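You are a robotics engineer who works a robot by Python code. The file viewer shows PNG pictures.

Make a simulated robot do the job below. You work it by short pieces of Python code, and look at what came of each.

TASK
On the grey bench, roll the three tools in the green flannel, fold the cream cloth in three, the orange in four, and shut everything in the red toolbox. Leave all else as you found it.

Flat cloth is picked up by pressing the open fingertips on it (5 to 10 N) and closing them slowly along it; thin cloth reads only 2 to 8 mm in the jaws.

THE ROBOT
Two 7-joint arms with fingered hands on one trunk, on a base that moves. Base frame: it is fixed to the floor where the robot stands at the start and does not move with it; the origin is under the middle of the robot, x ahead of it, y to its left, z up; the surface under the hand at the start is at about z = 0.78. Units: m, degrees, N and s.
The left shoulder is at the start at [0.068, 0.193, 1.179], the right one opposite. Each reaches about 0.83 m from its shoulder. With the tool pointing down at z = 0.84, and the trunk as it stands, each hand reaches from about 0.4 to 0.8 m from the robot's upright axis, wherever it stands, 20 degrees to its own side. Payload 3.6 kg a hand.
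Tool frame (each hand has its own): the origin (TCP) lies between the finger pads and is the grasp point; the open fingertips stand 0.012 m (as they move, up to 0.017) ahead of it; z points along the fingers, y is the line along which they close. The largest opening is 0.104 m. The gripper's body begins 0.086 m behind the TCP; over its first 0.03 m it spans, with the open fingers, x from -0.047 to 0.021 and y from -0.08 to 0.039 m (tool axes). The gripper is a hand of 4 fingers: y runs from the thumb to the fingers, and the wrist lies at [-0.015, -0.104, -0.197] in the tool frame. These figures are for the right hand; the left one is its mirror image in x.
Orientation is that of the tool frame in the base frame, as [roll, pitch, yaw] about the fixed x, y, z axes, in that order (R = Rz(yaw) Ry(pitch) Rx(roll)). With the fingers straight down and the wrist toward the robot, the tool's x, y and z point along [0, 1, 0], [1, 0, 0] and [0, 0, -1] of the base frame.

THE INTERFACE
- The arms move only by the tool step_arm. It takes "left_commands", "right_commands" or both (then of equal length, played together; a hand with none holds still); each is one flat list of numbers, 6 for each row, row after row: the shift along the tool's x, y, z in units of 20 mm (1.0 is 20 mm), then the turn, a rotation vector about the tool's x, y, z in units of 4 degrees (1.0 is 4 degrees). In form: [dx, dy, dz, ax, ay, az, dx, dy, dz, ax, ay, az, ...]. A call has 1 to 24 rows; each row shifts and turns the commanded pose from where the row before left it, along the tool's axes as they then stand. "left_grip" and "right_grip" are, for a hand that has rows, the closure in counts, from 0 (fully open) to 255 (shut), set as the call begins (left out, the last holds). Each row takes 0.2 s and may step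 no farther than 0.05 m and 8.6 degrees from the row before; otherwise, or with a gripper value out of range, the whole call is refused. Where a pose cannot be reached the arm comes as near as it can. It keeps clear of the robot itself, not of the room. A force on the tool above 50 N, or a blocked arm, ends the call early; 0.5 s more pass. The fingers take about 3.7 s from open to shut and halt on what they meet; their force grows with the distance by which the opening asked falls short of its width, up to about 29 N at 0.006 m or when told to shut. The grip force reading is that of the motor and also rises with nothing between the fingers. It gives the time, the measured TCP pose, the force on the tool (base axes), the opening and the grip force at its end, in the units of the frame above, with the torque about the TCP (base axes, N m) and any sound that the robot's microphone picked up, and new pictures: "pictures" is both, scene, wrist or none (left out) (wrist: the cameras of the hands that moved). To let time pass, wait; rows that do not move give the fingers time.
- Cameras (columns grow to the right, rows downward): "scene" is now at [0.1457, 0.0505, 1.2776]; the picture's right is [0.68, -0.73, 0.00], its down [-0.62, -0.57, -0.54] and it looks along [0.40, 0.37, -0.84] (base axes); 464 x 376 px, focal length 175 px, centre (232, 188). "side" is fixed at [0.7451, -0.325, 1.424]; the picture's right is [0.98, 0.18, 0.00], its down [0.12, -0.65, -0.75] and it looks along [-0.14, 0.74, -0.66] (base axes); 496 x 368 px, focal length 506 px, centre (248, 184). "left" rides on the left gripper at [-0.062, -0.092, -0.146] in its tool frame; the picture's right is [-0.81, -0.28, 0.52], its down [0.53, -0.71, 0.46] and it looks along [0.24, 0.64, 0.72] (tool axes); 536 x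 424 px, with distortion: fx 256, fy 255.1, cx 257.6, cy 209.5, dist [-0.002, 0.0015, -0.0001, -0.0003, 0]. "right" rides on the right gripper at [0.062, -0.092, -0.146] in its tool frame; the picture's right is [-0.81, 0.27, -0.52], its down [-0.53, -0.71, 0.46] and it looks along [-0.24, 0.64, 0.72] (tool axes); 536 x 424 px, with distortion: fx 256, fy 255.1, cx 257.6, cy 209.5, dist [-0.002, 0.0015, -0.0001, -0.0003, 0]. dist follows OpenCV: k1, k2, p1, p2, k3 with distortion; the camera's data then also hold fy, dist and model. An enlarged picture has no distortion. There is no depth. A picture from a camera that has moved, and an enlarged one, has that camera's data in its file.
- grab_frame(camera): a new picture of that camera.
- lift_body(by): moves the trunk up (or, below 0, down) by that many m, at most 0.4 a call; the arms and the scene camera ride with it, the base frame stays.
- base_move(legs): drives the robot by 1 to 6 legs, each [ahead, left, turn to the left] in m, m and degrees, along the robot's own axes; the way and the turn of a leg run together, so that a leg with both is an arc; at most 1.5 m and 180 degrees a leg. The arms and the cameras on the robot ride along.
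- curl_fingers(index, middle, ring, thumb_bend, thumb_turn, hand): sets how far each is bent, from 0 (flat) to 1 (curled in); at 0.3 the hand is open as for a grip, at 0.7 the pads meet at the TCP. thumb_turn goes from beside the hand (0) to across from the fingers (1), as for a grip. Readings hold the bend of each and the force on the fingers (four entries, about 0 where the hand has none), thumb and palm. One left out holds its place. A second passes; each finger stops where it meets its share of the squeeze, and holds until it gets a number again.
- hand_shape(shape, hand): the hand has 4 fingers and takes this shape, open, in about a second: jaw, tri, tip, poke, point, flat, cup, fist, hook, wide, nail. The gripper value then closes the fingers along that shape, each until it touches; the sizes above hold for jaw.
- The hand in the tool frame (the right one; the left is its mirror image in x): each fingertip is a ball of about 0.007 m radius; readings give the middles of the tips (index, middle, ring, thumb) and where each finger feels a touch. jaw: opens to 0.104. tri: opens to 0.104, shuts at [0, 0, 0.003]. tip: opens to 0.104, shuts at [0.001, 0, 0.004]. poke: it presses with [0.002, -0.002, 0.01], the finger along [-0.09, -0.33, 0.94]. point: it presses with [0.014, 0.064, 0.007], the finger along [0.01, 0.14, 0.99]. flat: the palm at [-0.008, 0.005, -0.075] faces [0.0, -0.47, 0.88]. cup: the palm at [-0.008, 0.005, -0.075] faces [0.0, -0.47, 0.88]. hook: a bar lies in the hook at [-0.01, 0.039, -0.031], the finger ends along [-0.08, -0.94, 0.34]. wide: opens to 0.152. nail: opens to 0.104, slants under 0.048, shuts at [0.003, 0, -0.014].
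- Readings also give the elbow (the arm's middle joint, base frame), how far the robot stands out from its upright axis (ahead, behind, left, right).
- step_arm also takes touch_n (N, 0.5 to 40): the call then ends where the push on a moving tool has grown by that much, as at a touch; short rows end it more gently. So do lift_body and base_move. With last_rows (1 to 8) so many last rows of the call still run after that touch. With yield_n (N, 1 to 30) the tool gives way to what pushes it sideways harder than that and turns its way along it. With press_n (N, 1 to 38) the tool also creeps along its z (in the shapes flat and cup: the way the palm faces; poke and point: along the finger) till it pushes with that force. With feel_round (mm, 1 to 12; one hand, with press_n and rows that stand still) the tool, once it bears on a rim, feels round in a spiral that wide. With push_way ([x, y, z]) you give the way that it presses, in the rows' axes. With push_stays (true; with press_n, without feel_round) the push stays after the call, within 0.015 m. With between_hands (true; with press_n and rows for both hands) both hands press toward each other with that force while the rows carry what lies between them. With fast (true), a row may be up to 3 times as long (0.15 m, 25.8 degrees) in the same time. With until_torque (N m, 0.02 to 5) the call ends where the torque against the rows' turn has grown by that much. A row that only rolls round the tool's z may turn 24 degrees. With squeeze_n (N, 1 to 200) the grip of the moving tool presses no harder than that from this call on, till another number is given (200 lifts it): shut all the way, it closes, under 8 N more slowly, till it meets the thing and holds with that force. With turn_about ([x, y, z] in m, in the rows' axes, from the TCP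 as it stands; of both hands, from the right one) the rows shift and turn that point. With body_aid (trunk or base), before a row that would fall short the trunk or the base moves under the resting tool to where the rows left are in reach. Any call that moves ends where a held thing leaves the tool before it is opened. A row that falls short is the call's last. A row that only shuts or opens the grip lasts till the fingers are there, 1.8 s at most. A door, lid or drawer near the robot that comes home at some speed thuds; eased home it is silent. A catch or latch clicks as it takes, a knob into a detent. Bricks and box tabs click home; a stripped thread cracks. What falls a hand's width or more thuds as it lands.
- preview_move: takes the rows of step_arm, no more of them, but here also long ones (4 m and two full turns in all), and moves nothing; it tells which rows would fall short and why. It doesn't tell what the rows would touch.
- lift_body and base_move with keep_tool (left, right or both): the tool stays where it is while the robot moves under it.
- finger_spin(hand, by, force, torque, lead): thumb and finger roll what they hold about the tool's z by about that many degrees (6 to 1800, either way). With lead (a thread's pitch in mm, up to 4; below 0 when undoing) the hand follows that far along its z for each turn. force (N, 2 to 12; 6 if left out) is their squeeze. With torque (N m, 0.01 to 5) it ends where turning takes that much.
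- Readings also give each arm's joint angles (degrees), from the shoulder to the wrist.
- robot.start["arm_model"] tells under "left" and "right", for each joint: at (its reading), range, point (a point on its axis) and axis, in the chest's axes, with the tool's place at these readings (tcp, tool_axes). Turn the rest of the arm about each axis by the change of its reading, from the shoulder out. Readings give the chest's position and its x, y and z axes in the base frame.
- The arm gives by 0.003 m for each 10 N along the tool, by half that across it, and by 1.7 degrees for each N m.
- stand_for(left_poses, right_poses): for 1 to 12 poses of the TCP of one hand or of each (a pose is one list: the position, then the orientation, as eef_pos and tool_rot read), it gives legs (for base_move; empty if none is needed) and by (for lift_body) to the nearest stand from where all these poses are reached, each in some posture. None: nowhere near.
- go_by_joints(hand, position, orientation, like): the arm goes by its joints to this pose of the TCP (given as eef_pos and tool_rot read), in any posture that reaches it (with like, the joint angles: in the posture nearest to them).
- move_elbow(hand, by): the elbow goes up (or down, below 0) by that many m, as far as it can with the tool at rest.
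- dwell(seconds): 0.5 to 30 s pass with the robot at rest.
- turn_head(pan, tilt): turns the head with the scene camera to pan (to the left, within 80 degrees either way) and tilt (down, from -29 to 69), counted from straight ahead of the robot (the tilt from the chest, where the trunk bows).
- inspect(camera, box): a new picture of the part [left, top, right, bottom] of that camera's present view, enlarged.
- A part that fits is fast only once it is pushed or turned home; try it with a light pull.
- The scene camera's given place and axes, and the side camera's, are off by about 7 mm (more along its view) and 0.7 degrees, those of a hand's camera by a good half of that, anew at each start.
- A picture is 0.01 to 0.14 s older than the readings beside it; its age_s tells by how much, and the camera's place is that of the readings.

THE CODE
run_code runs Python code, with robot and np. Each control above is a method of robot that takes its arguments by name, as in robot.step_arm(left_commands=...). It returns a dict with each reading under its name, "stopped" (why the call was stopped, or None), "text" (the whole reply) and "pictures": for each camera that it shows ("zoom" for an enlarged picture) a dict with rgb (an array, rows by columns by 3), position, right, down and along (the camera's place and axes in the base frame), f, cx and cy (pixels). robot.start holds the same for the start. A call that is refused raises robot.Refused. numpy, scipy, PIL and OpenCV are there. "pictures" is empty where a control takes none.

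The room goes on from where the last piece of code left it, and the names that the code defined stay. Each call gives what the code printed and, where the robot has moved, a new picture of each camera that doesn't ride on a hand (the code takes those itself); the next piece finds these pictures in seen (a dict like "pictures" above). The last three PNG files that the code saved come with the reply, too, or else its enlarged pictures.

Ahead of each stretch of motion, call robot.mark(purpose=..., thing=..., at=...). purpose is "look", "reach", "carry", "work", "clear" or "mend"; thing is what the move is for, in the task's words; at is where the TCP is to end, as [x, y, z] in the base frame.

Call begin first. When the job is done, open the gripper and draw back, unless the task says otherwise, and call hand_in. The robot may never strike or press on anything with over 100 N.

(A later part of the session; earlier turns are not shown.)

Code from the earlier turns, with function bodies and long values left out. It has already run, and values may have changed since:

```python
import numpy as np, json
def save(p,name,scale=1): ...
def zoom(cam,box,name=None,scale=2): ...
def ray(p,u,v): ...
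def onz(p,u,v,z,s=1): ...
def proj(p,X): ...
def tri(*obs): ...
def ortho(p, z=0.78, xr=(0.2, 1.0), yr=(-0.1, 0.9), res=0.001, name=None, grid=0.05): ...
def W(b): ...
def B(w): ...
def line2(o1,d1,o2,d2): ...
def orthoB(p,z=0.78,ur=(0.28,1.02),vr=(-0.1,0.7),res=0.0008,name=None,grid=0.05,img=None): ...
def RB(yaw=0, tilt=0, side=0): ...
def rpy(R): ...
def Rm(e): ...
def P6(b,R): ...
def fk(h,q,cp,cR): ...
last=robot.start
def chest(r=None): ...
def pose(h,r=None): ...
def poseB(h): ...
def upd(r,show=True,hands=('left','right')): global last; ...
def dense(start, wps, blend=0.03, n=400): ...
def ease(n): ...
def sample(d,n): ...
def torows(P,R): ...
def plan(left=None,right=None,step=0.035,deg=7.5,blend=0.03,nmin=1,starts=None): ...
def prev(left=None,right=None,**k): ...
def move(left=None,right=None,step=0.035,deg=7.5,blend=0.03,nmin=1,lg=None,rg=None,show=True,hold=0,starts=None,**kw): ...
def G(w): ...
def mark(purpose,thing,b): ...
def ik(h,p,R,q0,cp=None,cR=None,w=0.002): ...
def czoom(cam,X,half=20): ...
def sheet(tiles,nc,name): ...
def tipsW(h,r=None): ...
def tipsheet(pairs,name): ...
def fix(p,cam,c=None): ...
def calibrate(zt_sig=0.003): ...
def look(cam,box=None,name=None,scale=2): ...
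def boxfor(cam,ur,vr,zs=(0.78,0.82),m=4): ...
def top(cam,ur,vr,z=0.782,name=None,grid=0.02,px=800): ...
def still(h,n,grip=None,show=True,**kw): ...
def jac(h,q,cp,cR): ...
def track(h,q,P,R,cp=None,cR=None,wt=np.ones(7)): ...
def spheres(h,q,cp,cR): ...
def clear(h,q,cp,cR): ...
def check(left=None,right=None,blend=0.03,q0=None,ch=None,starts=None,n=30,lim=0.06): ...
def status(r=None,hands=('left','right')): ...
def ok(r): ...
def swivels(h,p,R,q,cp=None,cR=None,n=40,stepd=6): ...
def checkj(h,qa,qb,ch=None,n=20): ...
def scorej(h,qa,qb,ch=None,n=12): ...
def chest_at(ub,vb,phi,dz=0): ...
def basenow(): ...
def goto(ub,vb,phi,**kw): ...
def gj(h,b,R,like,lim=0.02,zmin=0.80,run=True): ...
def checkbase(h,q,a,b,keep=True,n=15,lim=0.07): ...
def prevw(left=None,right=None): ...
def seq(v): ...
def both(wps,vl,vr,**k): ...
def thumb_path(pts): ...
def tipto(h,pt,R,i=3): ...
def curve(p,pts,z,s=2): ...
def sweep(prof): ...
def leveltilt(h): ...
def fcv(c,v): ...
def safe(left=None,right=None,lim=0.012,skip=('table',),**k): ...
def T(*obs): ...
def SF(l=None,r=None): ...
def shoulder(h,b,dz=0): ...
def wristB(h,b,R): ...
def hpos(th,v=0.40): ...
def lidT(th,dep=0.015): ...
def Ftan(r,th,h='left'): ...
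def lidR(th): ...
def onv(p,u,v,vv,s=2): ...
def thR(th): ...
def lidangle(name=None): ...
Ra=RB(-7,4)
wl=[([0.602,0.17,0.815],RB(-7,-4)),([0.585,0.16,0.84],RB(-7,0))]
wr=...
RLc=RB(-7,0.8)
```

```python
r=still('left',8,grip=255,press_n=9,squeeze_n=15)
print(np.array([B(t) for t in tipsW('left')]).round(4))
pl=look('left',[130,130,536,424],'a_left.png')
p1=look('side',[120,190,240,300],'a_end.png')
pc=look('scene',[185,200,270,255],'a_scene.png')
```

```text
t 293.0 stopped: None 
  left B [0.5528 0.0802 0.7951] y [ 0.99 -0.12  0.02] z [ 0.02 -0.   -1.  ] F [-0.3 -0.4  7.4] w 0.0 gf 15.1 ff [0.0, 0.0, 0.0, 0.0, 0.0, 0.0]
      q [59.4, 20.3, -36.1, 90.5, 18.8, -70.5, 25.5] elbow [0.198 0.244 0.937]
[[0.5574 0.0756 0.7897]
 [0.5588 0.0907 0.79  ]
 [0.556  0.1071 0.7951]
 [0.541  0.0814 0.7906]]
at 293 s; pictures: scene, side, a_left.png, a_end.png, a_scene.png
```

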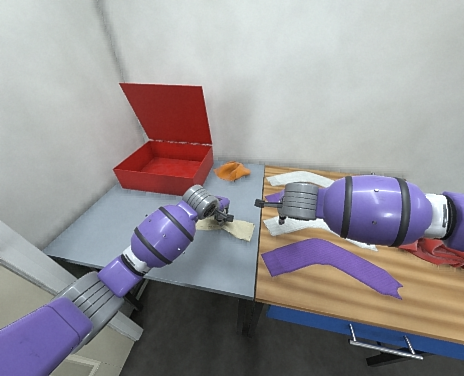

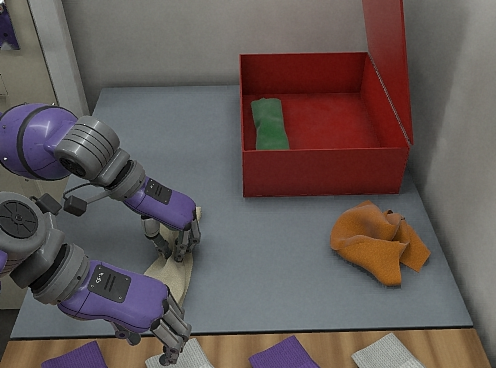

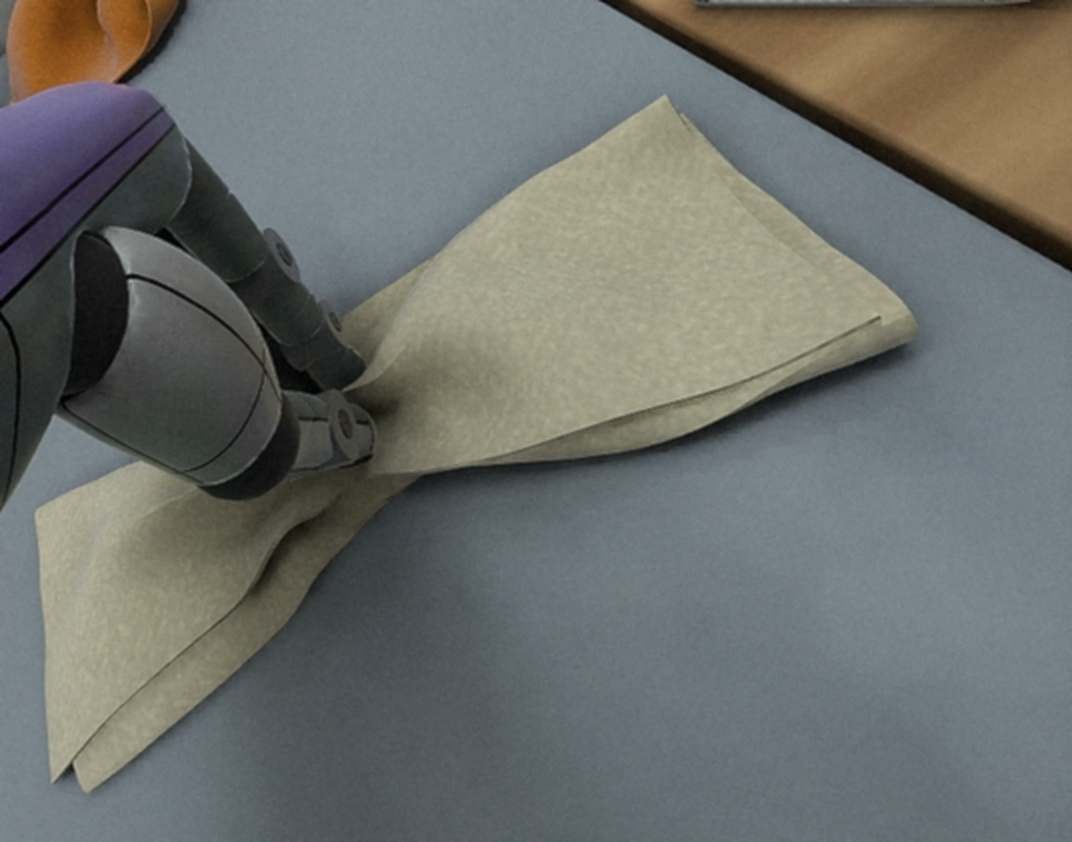

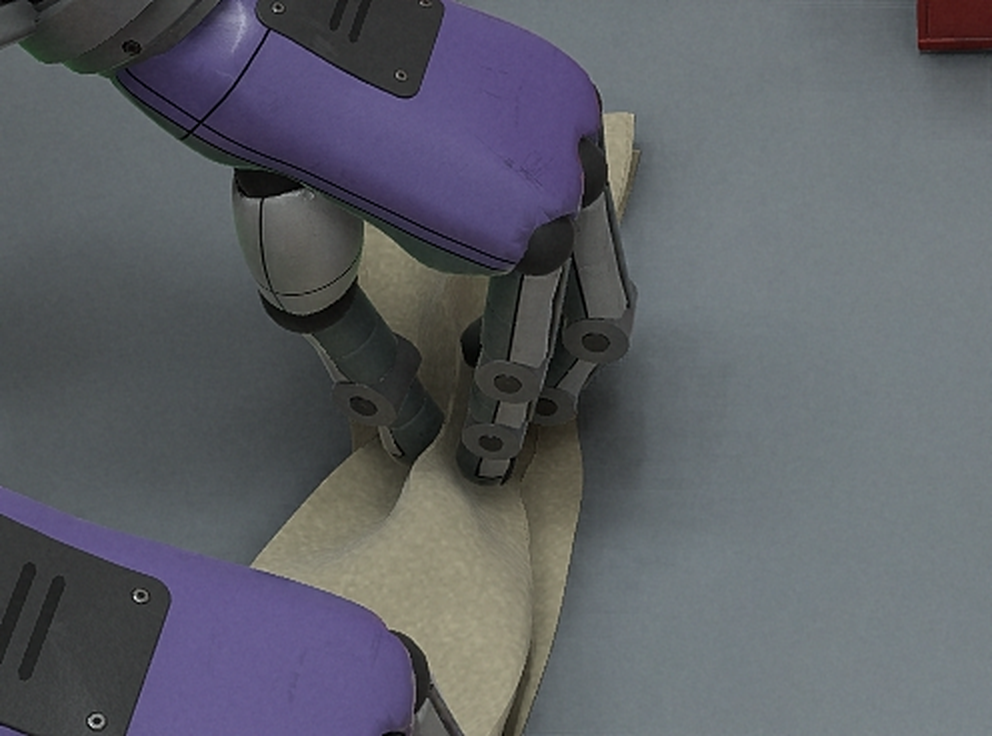

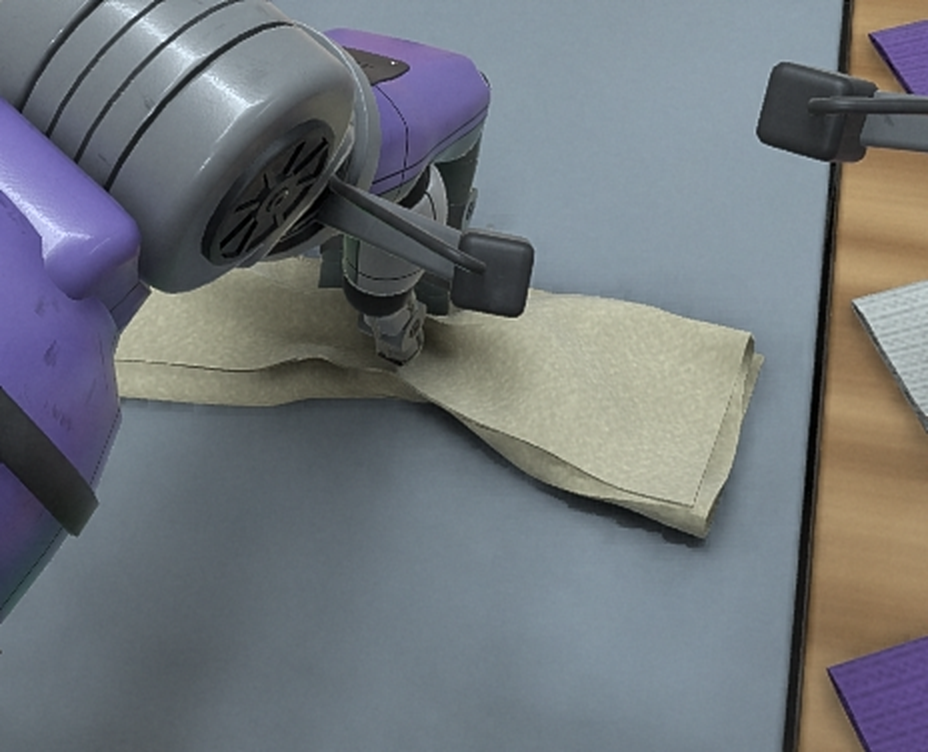

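```python
mark('carry','cream cloth',[0.83,0.41,0.80])
r=safe(left=[([0.553,0.081,0.835],RLc)],step=0.008)
pl=look('left',[130,130,536,424],'a_left.png')
p1=look('side',[120,180,240,300],'a_end.png')
pc=look('scene',[185,195,270,255],'a_scene.png')
```

```text
7 rows
t 294.6 stopped: None 
  left B [0.5528 0.0814 0.8305] y [ 0.99 -0.12  0.01] z [ 0.01 -0.   -1.  ] F [-0.5  0.   0.2] w 0.0 gf 15.3 ff [0.0, 0.0, 0.1, 0.0, 0.0, 0.0]
      q [62.0, 20.7, -34.8, 94.0, 21.0, -76.7, 25.3] elbow [0.208 0.248 0.947]
at 295 s; pictures: scene, side, a_left.png, a_end.png, a_scene.png
```

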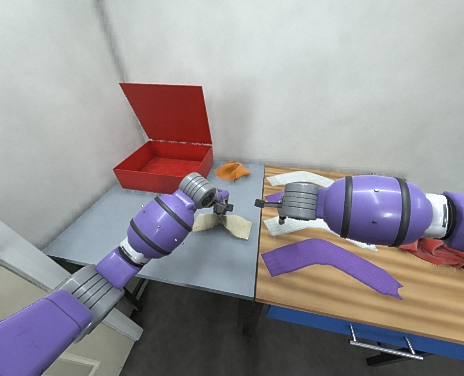

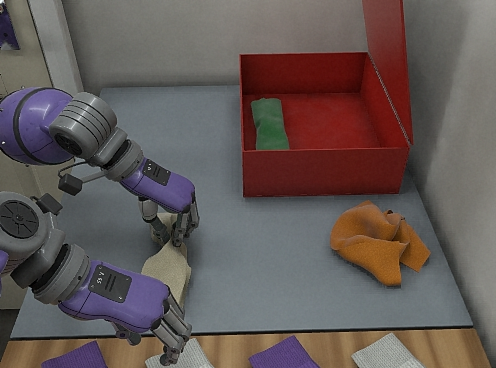

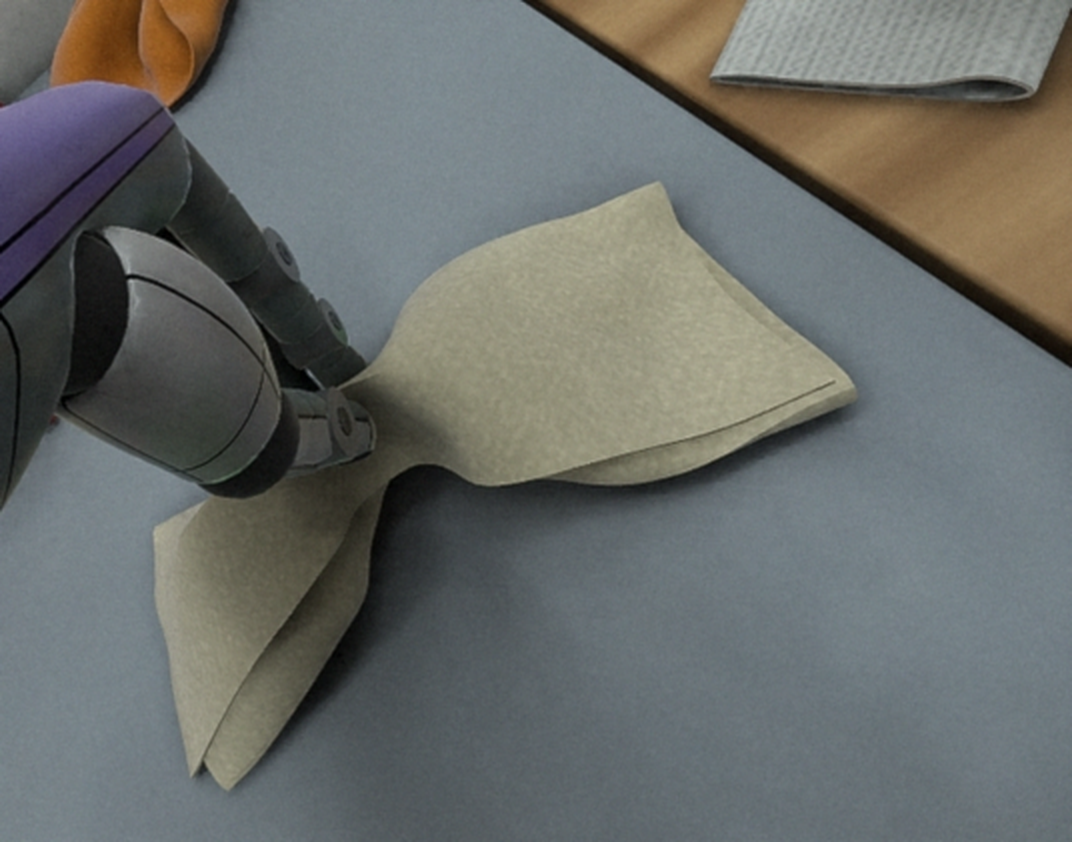

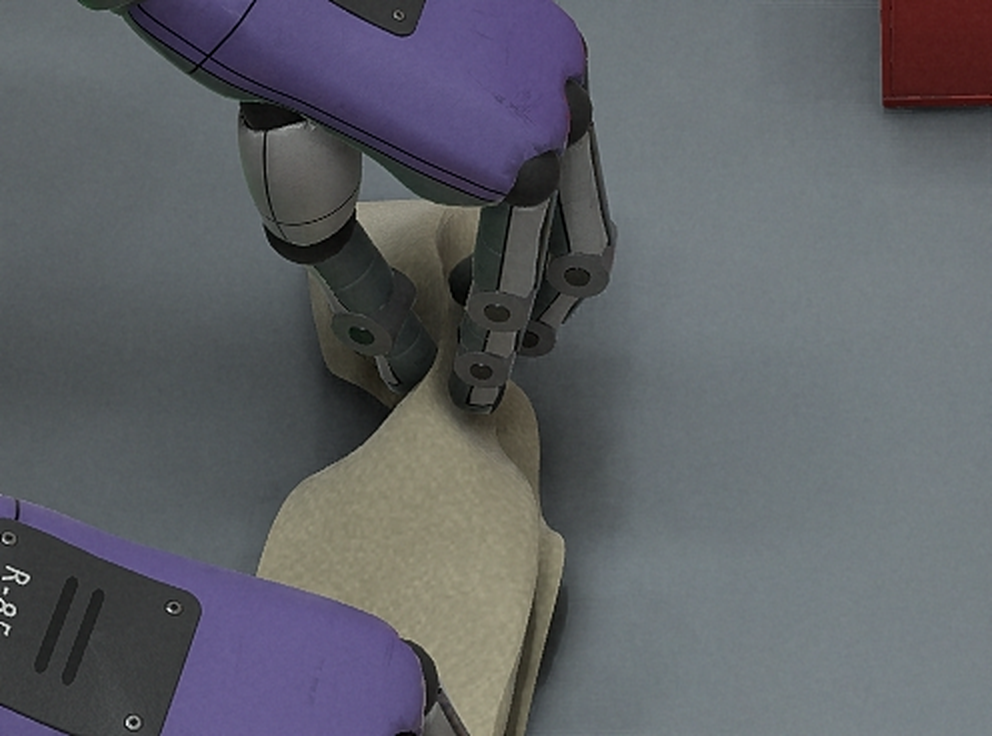

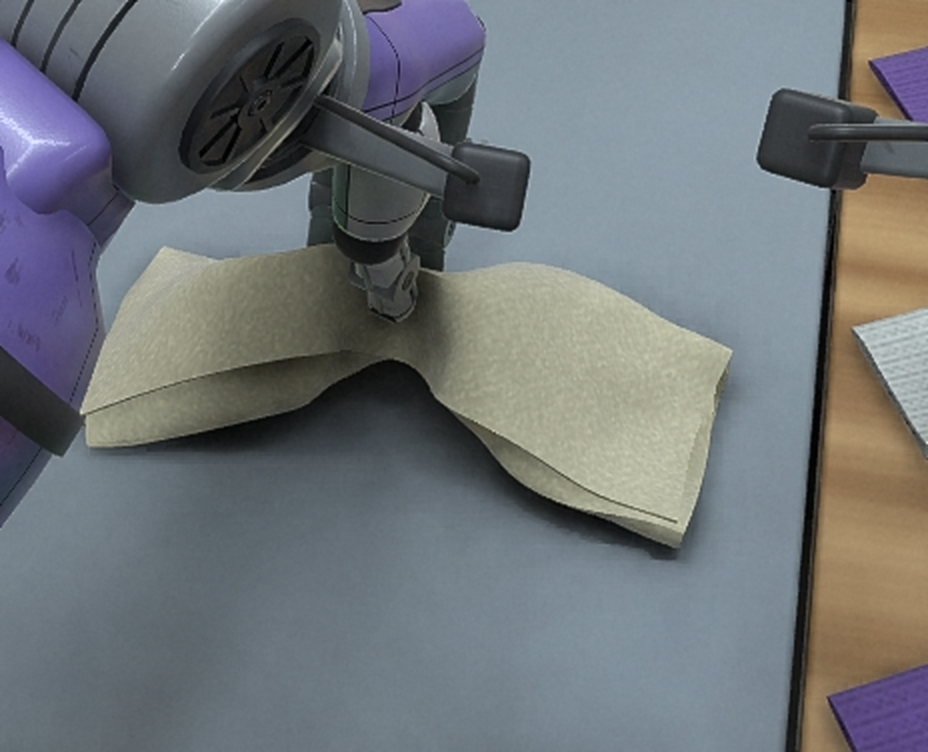

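```python
r=safe(left=[([0.56,0.085,0.875],RLc)],step=0.01)
pl=look('left',[130,130,536,424],'a_left.png')
p1=look('side',[120,160,260,300],'a_end.png')
pc=look('scene',[185,185,270,255],'a_scene.png')
```

```text
7 rows
t 296.4 stopped: None 
  left B [0.5598 0.0858 0.8749] y [ 0.99 -0.11  0.01] z [ 0.01 -0.   -1.  ] F [-0.5 -0.1  0.1] w 0.0 gf 15.1 ff [0.1, 0.0, 0.1, 0.0, 0.0, 0.0]
      q [66.3, 20.6, -33.2, 95.9, 23.3, -82.8, 24.9] elbow [0.225 0.249 0.962]
at 297 s; pictures: scene, side, a_left.png, a_end.png, a_scene.png
```

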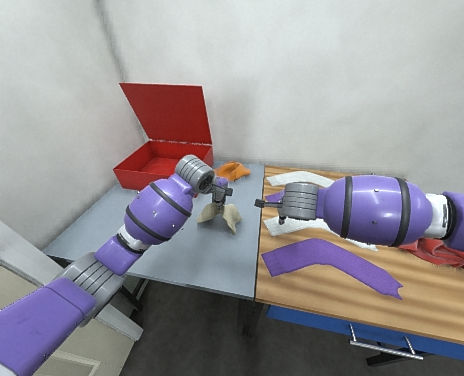

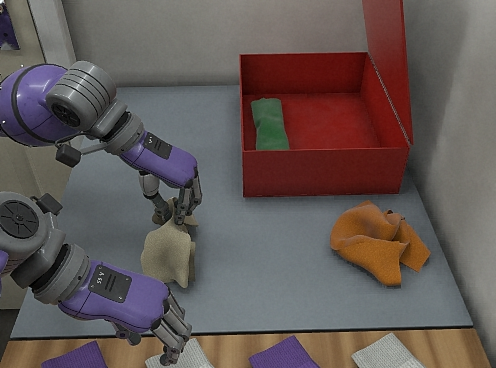

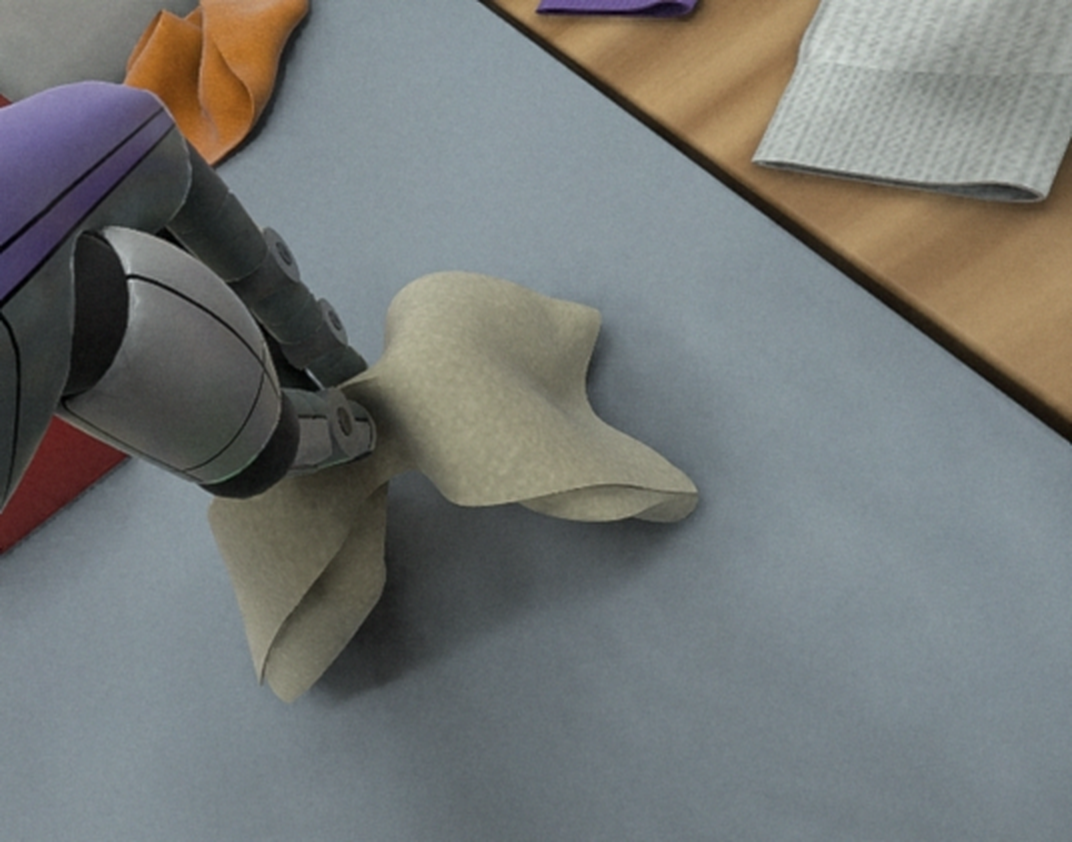

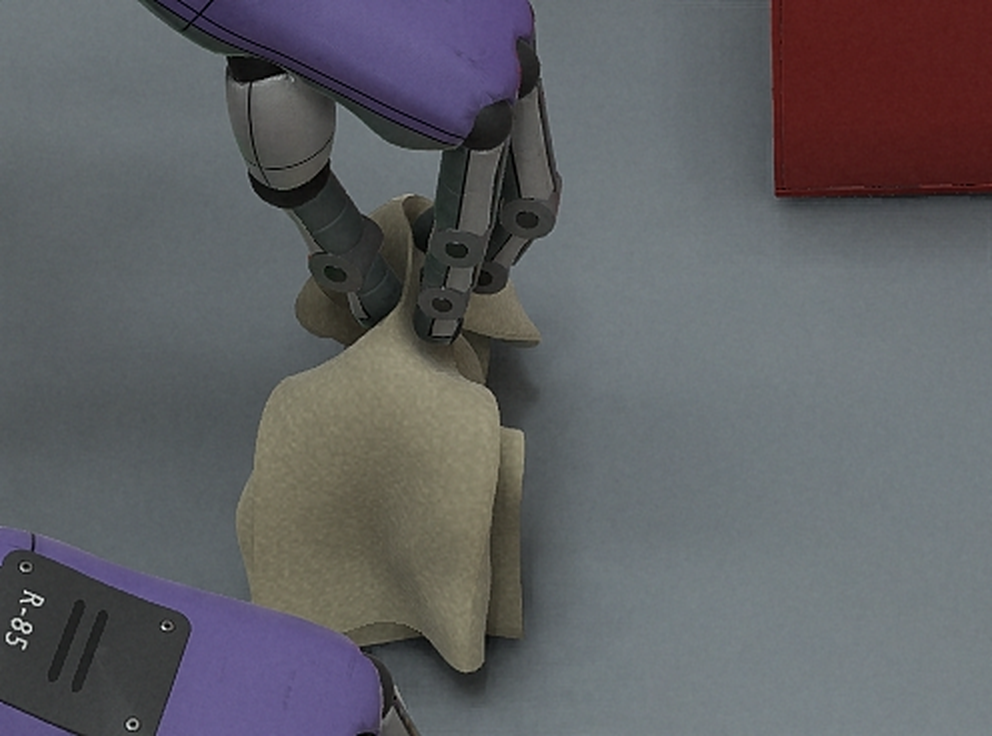

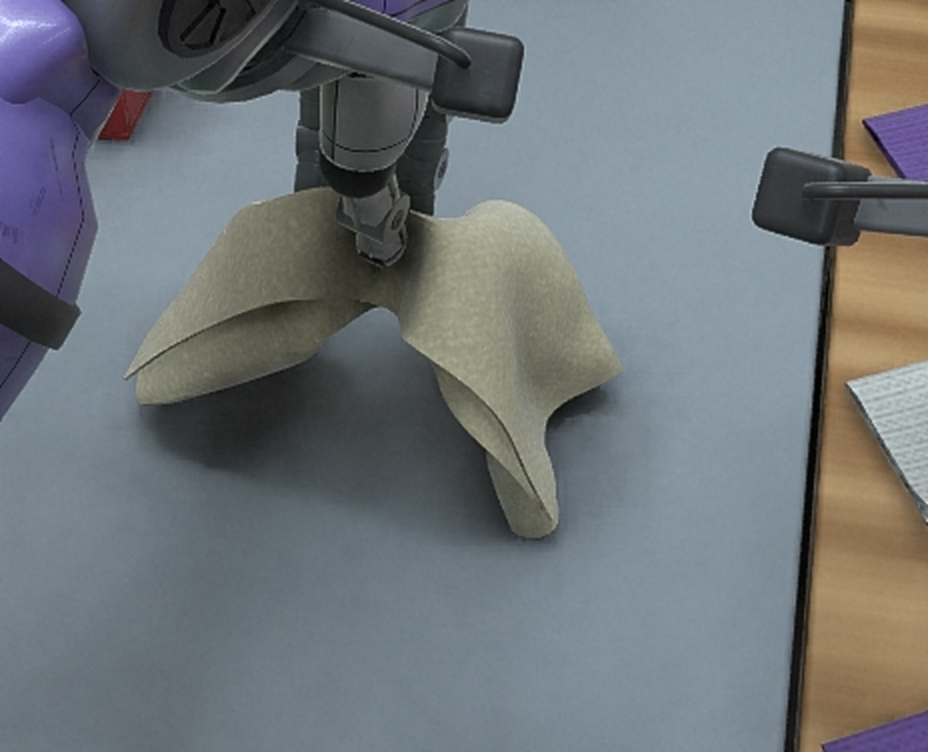

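```python
SC=(0.113,0.11,-14)
wl=[([0.57,0.11,0.93],RB(-2,2,6)),([0.59,0.24,1.005],RB(16,4,10))]
Q=check(left=wl,lim=0.08)
q={h:checkbase(h,Q.get(h,last[h+'_joint angles']),basenow(),SC,keep=False,lim=0.08) for h in('left','right')}
Q2=check(left=[([0.812,0.33,1.0],RB(0,2,10)),([0.812,0.34,0.895],RB(0,0,10)),([0.812,0.41,0.85],RB(0,0,5)),([0.812,0.41,0.80],RB(0,0,0))],q0=q,ch=chest_at(*SC),lim=0.08)
```

```text
left end q [ 82.  28. -28.  92.  16. -99.  28.] elbow [0.262 0.289 1.035] margins [ 88.  44. 113.  46. 141.  16. 144.] {}
left after base: q [ 82.  28. -28.  92.  16. -99.  28.] tcp [0.796 0.205 1.008] elbow [0.497 0.349 1.037] {'lid2': (0.067, 'knuck', 14), 'lid3': (0.047, 'knuck', 14)}
right after base: q [ 110.   35. -103.  104. -145.   73.  -86.] tcp [ 0.652 -0.126  0.872] elbow [ 0.358 -0.308  1.137] {}
left end q [ 58.  42. -12.  67.  37. -59.   8.] elbow [0.419 0.441 0.991] margins [ 88.  51. 119.  52. 127.  16. 144.] {'table': (0.072, 'knuck', 30), 'bF': (0.054, 'cam', 30), 'lid1': (0.066, 'knuck', 16), 'lid2': (0.047, 'knuck', 14), 'lid3': (0.035, 'knuck', 10)}
at 297 s; pictures: none, as the robot has not moved
```

```python
wl=[([0.57,0.11,0.93],RB(-2,2,6)),([0.59,0.25,1.01],RB(16,4,10))]
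r=safe(left=wl,step=0.02,blend=0.04)
r=goto(*SC)
pl=look('left',[130,130,536,424],'a_left.png')
p1=look('side',[240,60,420,260],'a_end.png')
pc=look('scene',[130,120,240,230],'a_scene.png')
```

```text
15 rows
t 300.4 stopped: None 
  left B [0.5899 0.2499 1.011 ] y [0.96 0.28 0.08] z [ 0.02  0.19 -0.98] F [-0.7  0.   0.2] w 0.0 gf 14.6 ff [0.0, 0.0, 0.0, 0.0, 0.0, 0.0]
      q [82.2, 28.6, -27.6, 91.7, 17.2, -99.1, 27.3] elbow [0.261 0.294 1.038]
t 302.8 stopped: None 
  left B [0.794  0.2036 1.0113] y [ 1.   -0.03  0.08] z [ 0.08  0.17 -0.98] F [-0.7  0.   0.1] w 0.0 gf 15.6 ff [0.0, 0.1, 0.1, 0.0, 0.0, 0.0]
      q [82.2, 28.6, -27.7, 91.7, 17.2, -99.1, 27.4] elbow [0.494 0.346 1.038]
  right B [ 0.6438 -0.1365  0.8696] y [ 0.9  -0.41  0.1 ] z [ 0.09 -0.04 -0.99] F [-0.3  0.1 -0.2] w 0.0312 gf 0.0 ff [0.1, 0.0, 0.0, 0.1, 0.0, 0.1]
      q [109.6, 34.6, -102.8, 103.9, -145.3, 73.2, -85.7] elbow [ 0.35  -0.315  1.135]
base [  0.106   0.102 -14.5  ]
at 303 s; pictures: scene, side, a_left.png, a_end.png, a_scene.png
```

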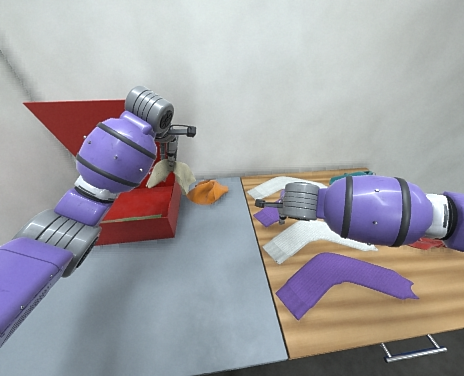

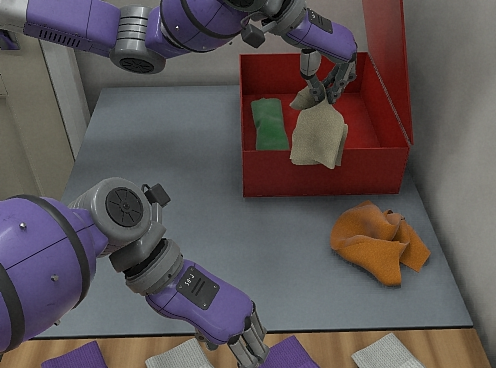

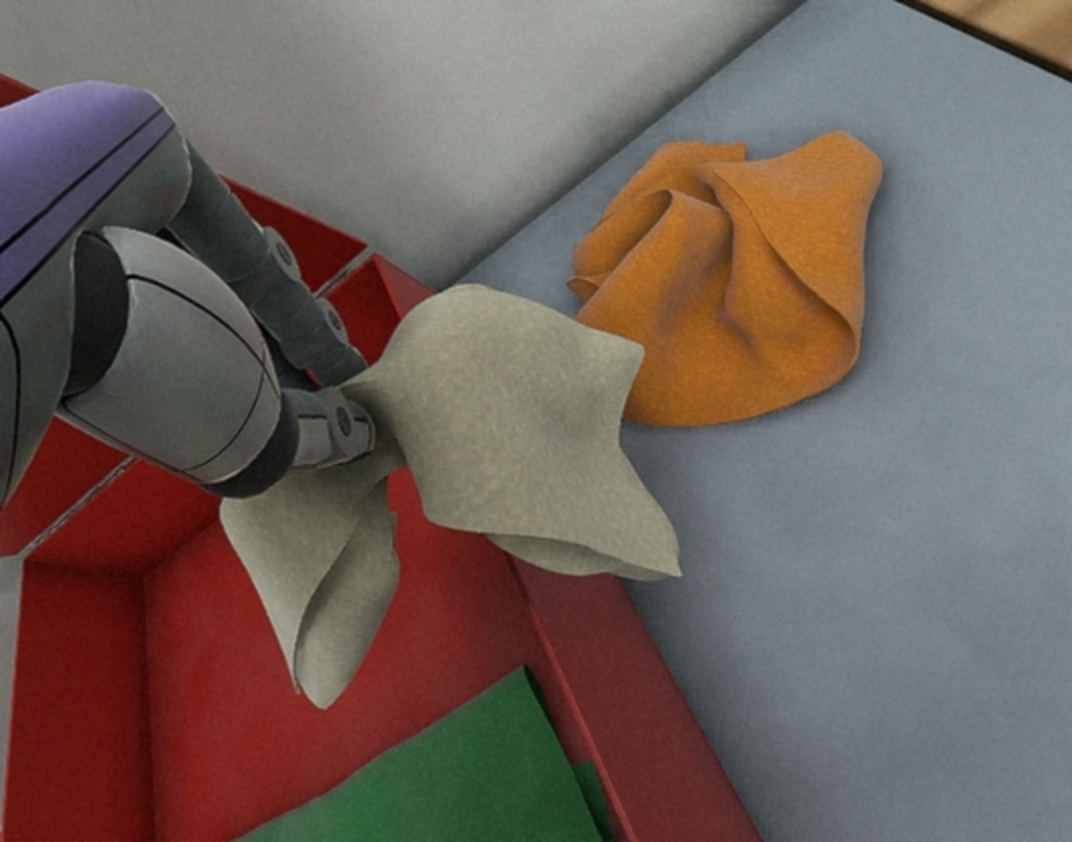

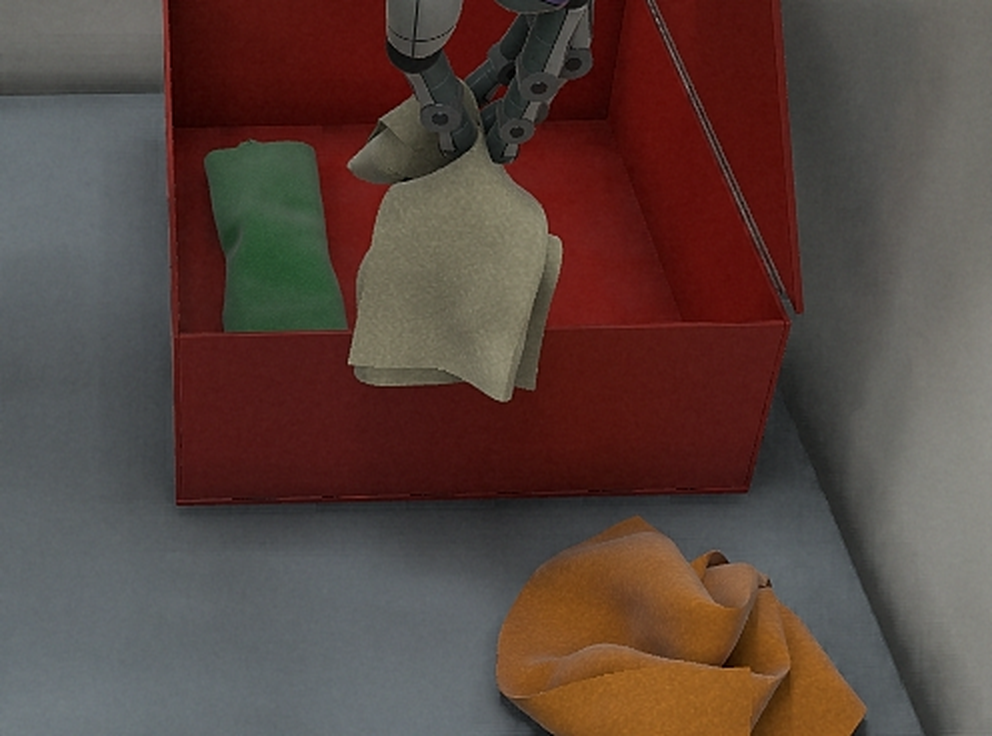

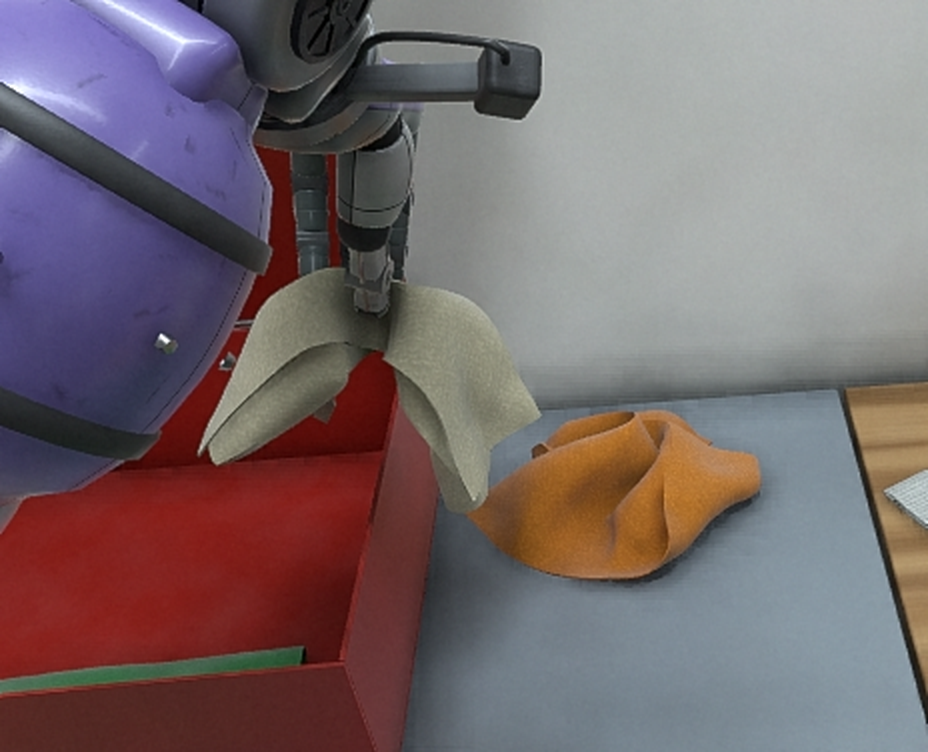

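```python
print('L top near corner',T((pl,297,692),(pc,197,455)))
print('L near fold',T((pl,322,708),(pc,218,463),(p1,348,167)))
print('L bottom far corner?',T((pl,396,514),(pc,328,422)))
print('R top near corner',T((pl,681,575),(pc,484,503),(p1,349,364)))
print('R far fold',T((pl,643,347),(pc,541,414),(p1,507,401)))
oL=look('left',[330,160,480,300],'o1.png')
pz=look('scene',[140,150,200,200],'a_scene.png')
```

```text
L top near corner (array([0.7556, 0.2953, 0.9447]), [0.0008, 0.0008])
L near fold (array([0.7478, 0.2842, 0.9448]), [0.002, 0.001, 0.0011])
L bottom far corner? (array([0.7974, 0.2462, 0.9279]), [0.001, 0.001])
R top near corner (array([0.7401, 0.1678, 0.9162]), [0.0031, 0.0041, 0.0011])
R far fold (array([0.8041, 0.1403, 0.9179]), [0.0016, 0.0016, 0.0006])
at 303 s; pictures: o1.png, a_scene.png
```

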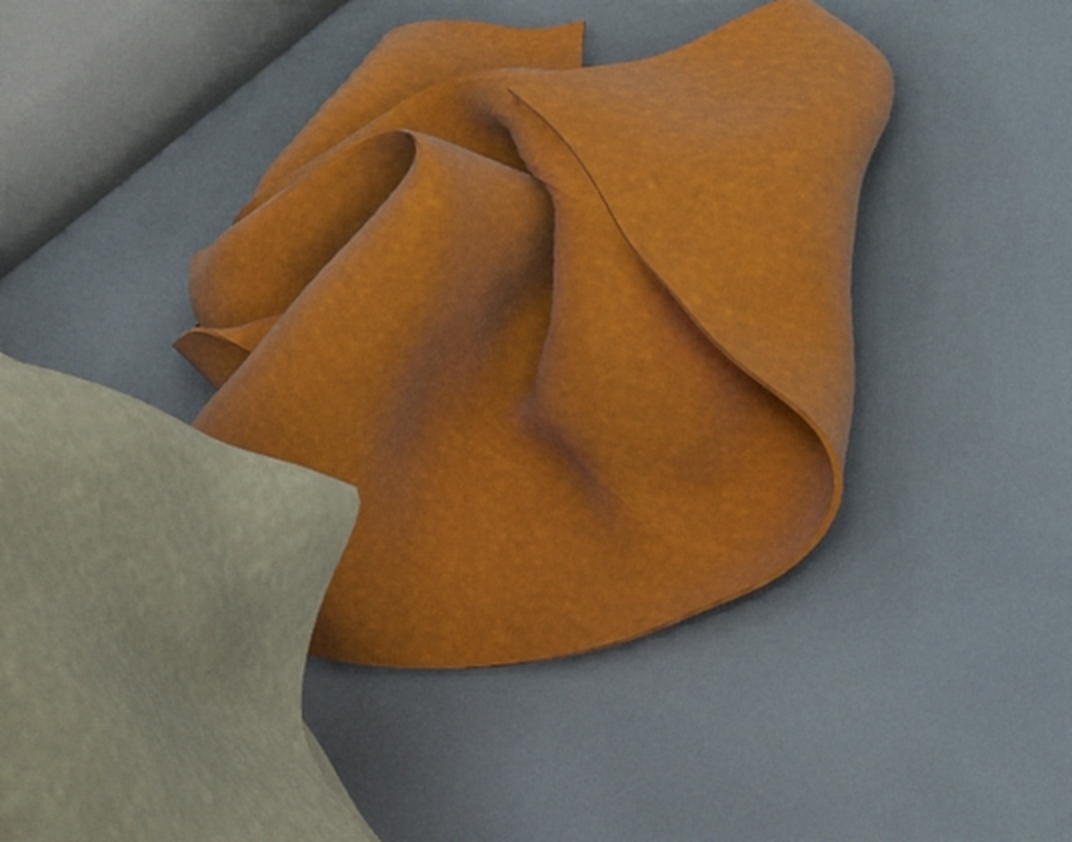

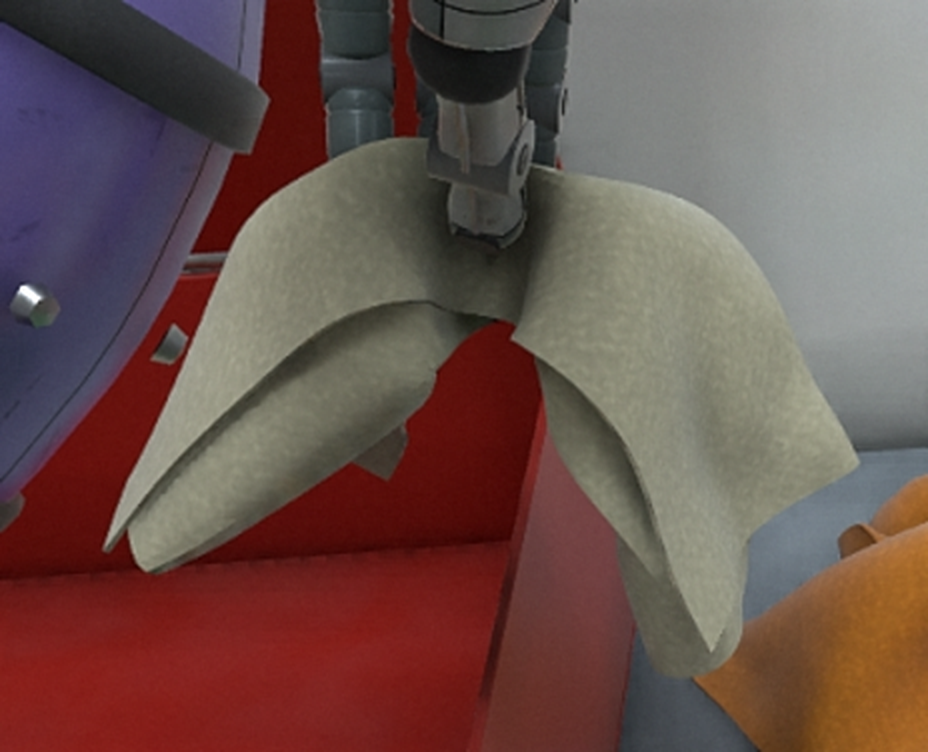

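```python
wl=[([0.815,0.33,1.008],RB(0,2,10)),([0.825,0.345,0.95],RB(0,0,10)),([0.825,0.35,0.898],RB(0,0,10))]
r=safe(left=wl,step=0.02,blend=0.03)
wl=[([0.825,0.40,0.882],RB(0,0,10)),([0.825,0.46,0.871],RB(0,0,10))]
r=safe(left=wl,step=0.012,blend=0.02)
pl=look('left',[130,130,536,424],'a_left.png')
p1=look('side',[255,50,385,160],'a_end.png')
pc=look('scene',[70,150,190,240],'a_scene.png')
```

```text
16 rows
t 306.9 stopped: None 
  left B [0.8256 0.3503 0.8974] y [ 1. -0.  0.] z [ 0.    0.18 -0.98] F [-0.9  0.2  0.4] w 0.0 gf 15.1 ff [0.0, 0.1, 0.0, 0.0, 0.0, 0.1]
      q [69.9, 38.7, -18.6, 76.7, 23.6, -77.8, 15.5] elbow [0.454 0.409 1.013]
13 rows
t 309.9 stopped: None 
  left B [0.8242 0.4599 0.8705] y [ 1.    0.   -0.01] z [-0.01  0.18 -0.98] F [-0.5 -0.2  0.2] w 0.0 gf 14.9 ff [0.0, 0.0, 0.0, 0.0, 0.0, 0.0]
      q [66.3, 45.9, -12.9, 66.0, 32.1, -67.2, 3.6] elbow [0.435 0.446 1.023]
at 310 s; pictures: scene, side, a_left.png, a_end.png, a_scene.png
```

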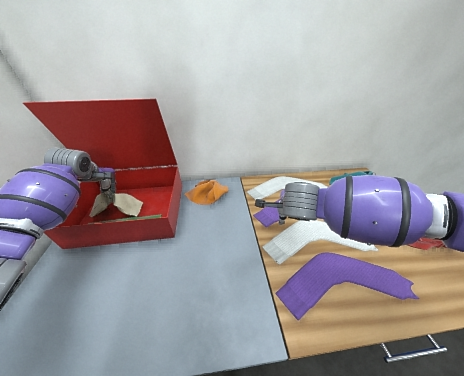

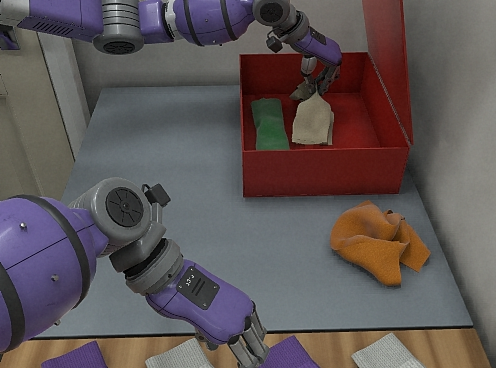

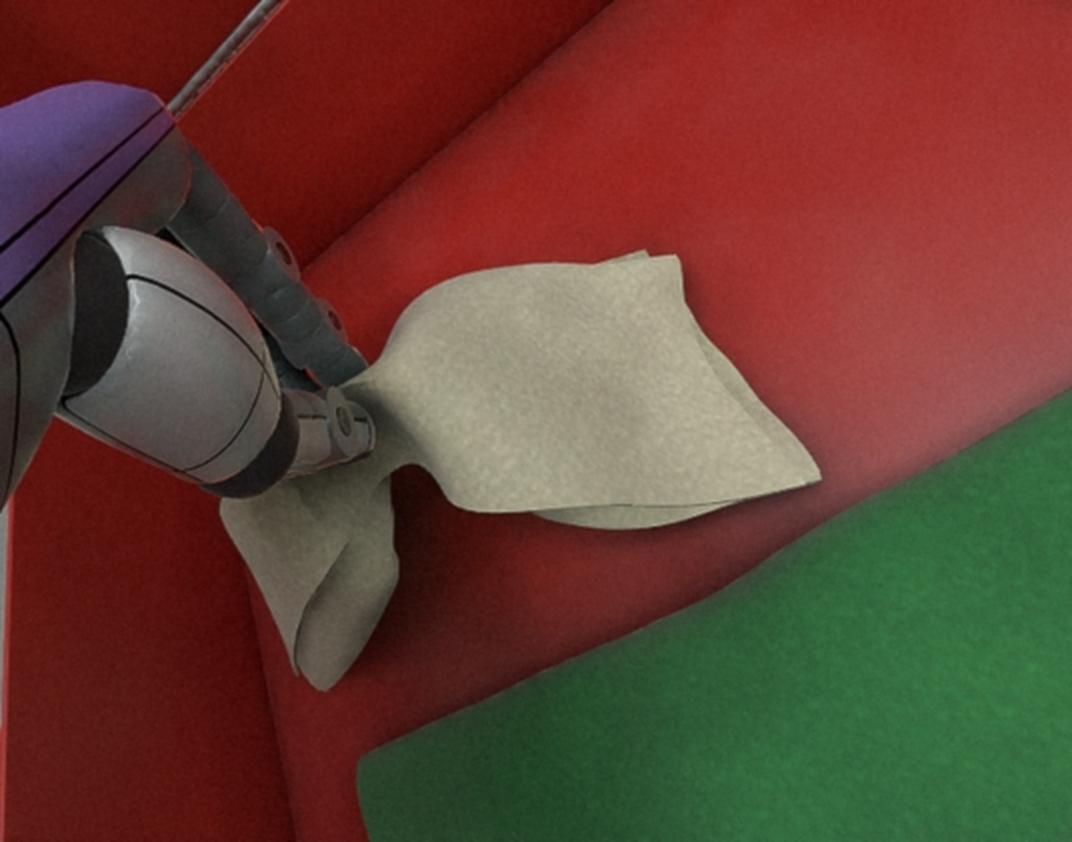

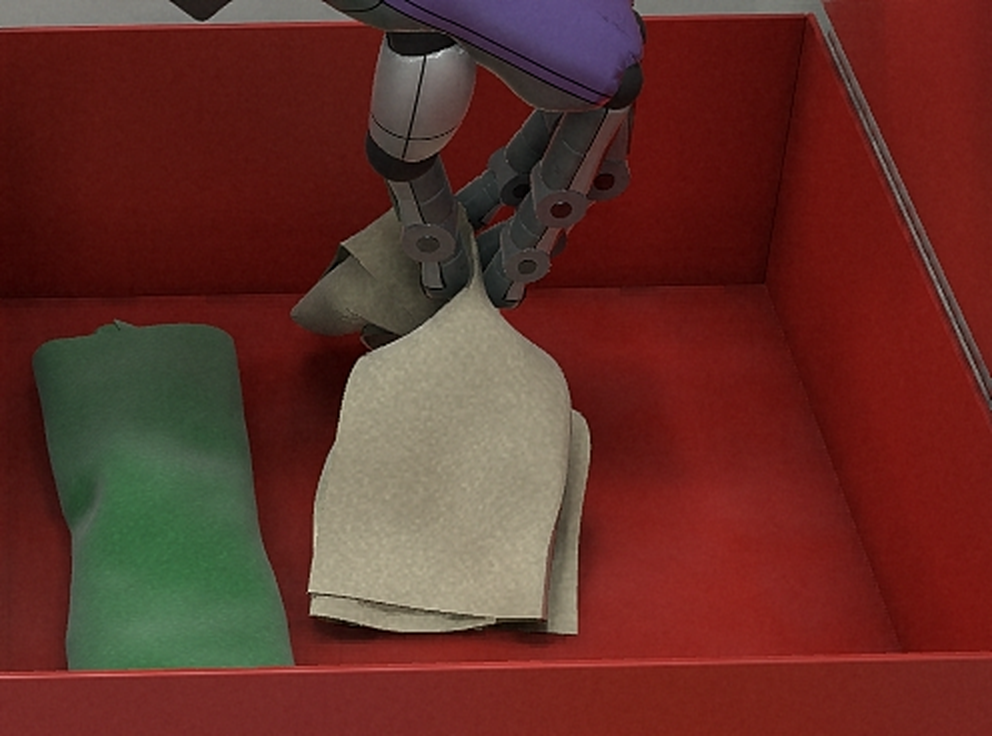

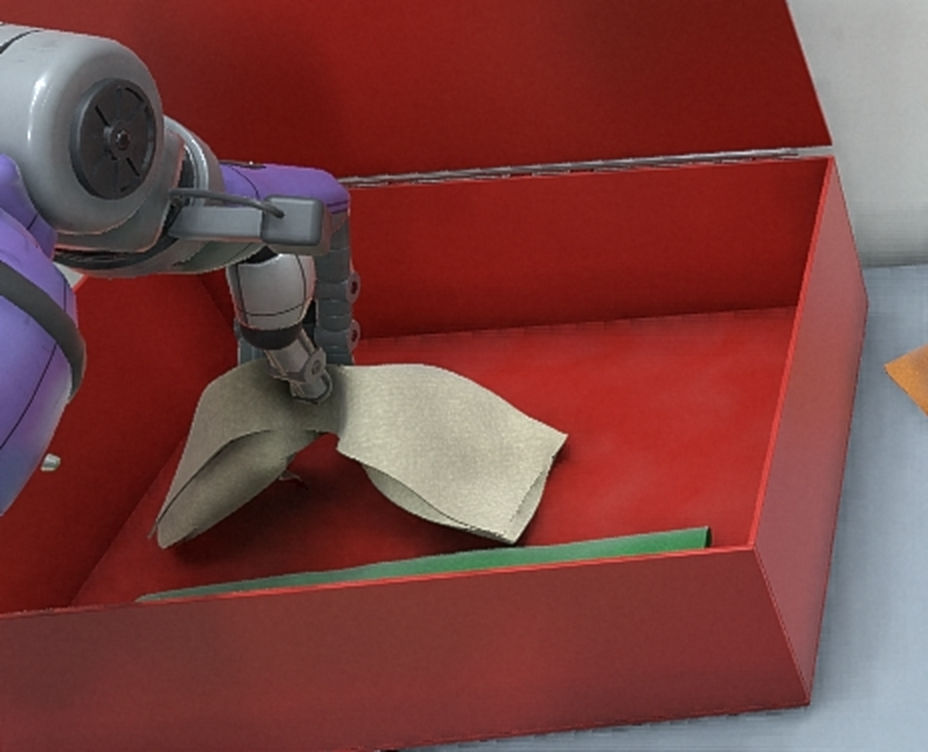

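```python
pc=look('scene',[85,185,125,222],'a_scene.png')
p1=look('side',[283,70,333,110],'a_end.png')
pl=look('left',[195,250,315,380],'a_left.png')
```

```text
at 310 s; pictures: a_scene.png, a_end.png, a_left.png
```

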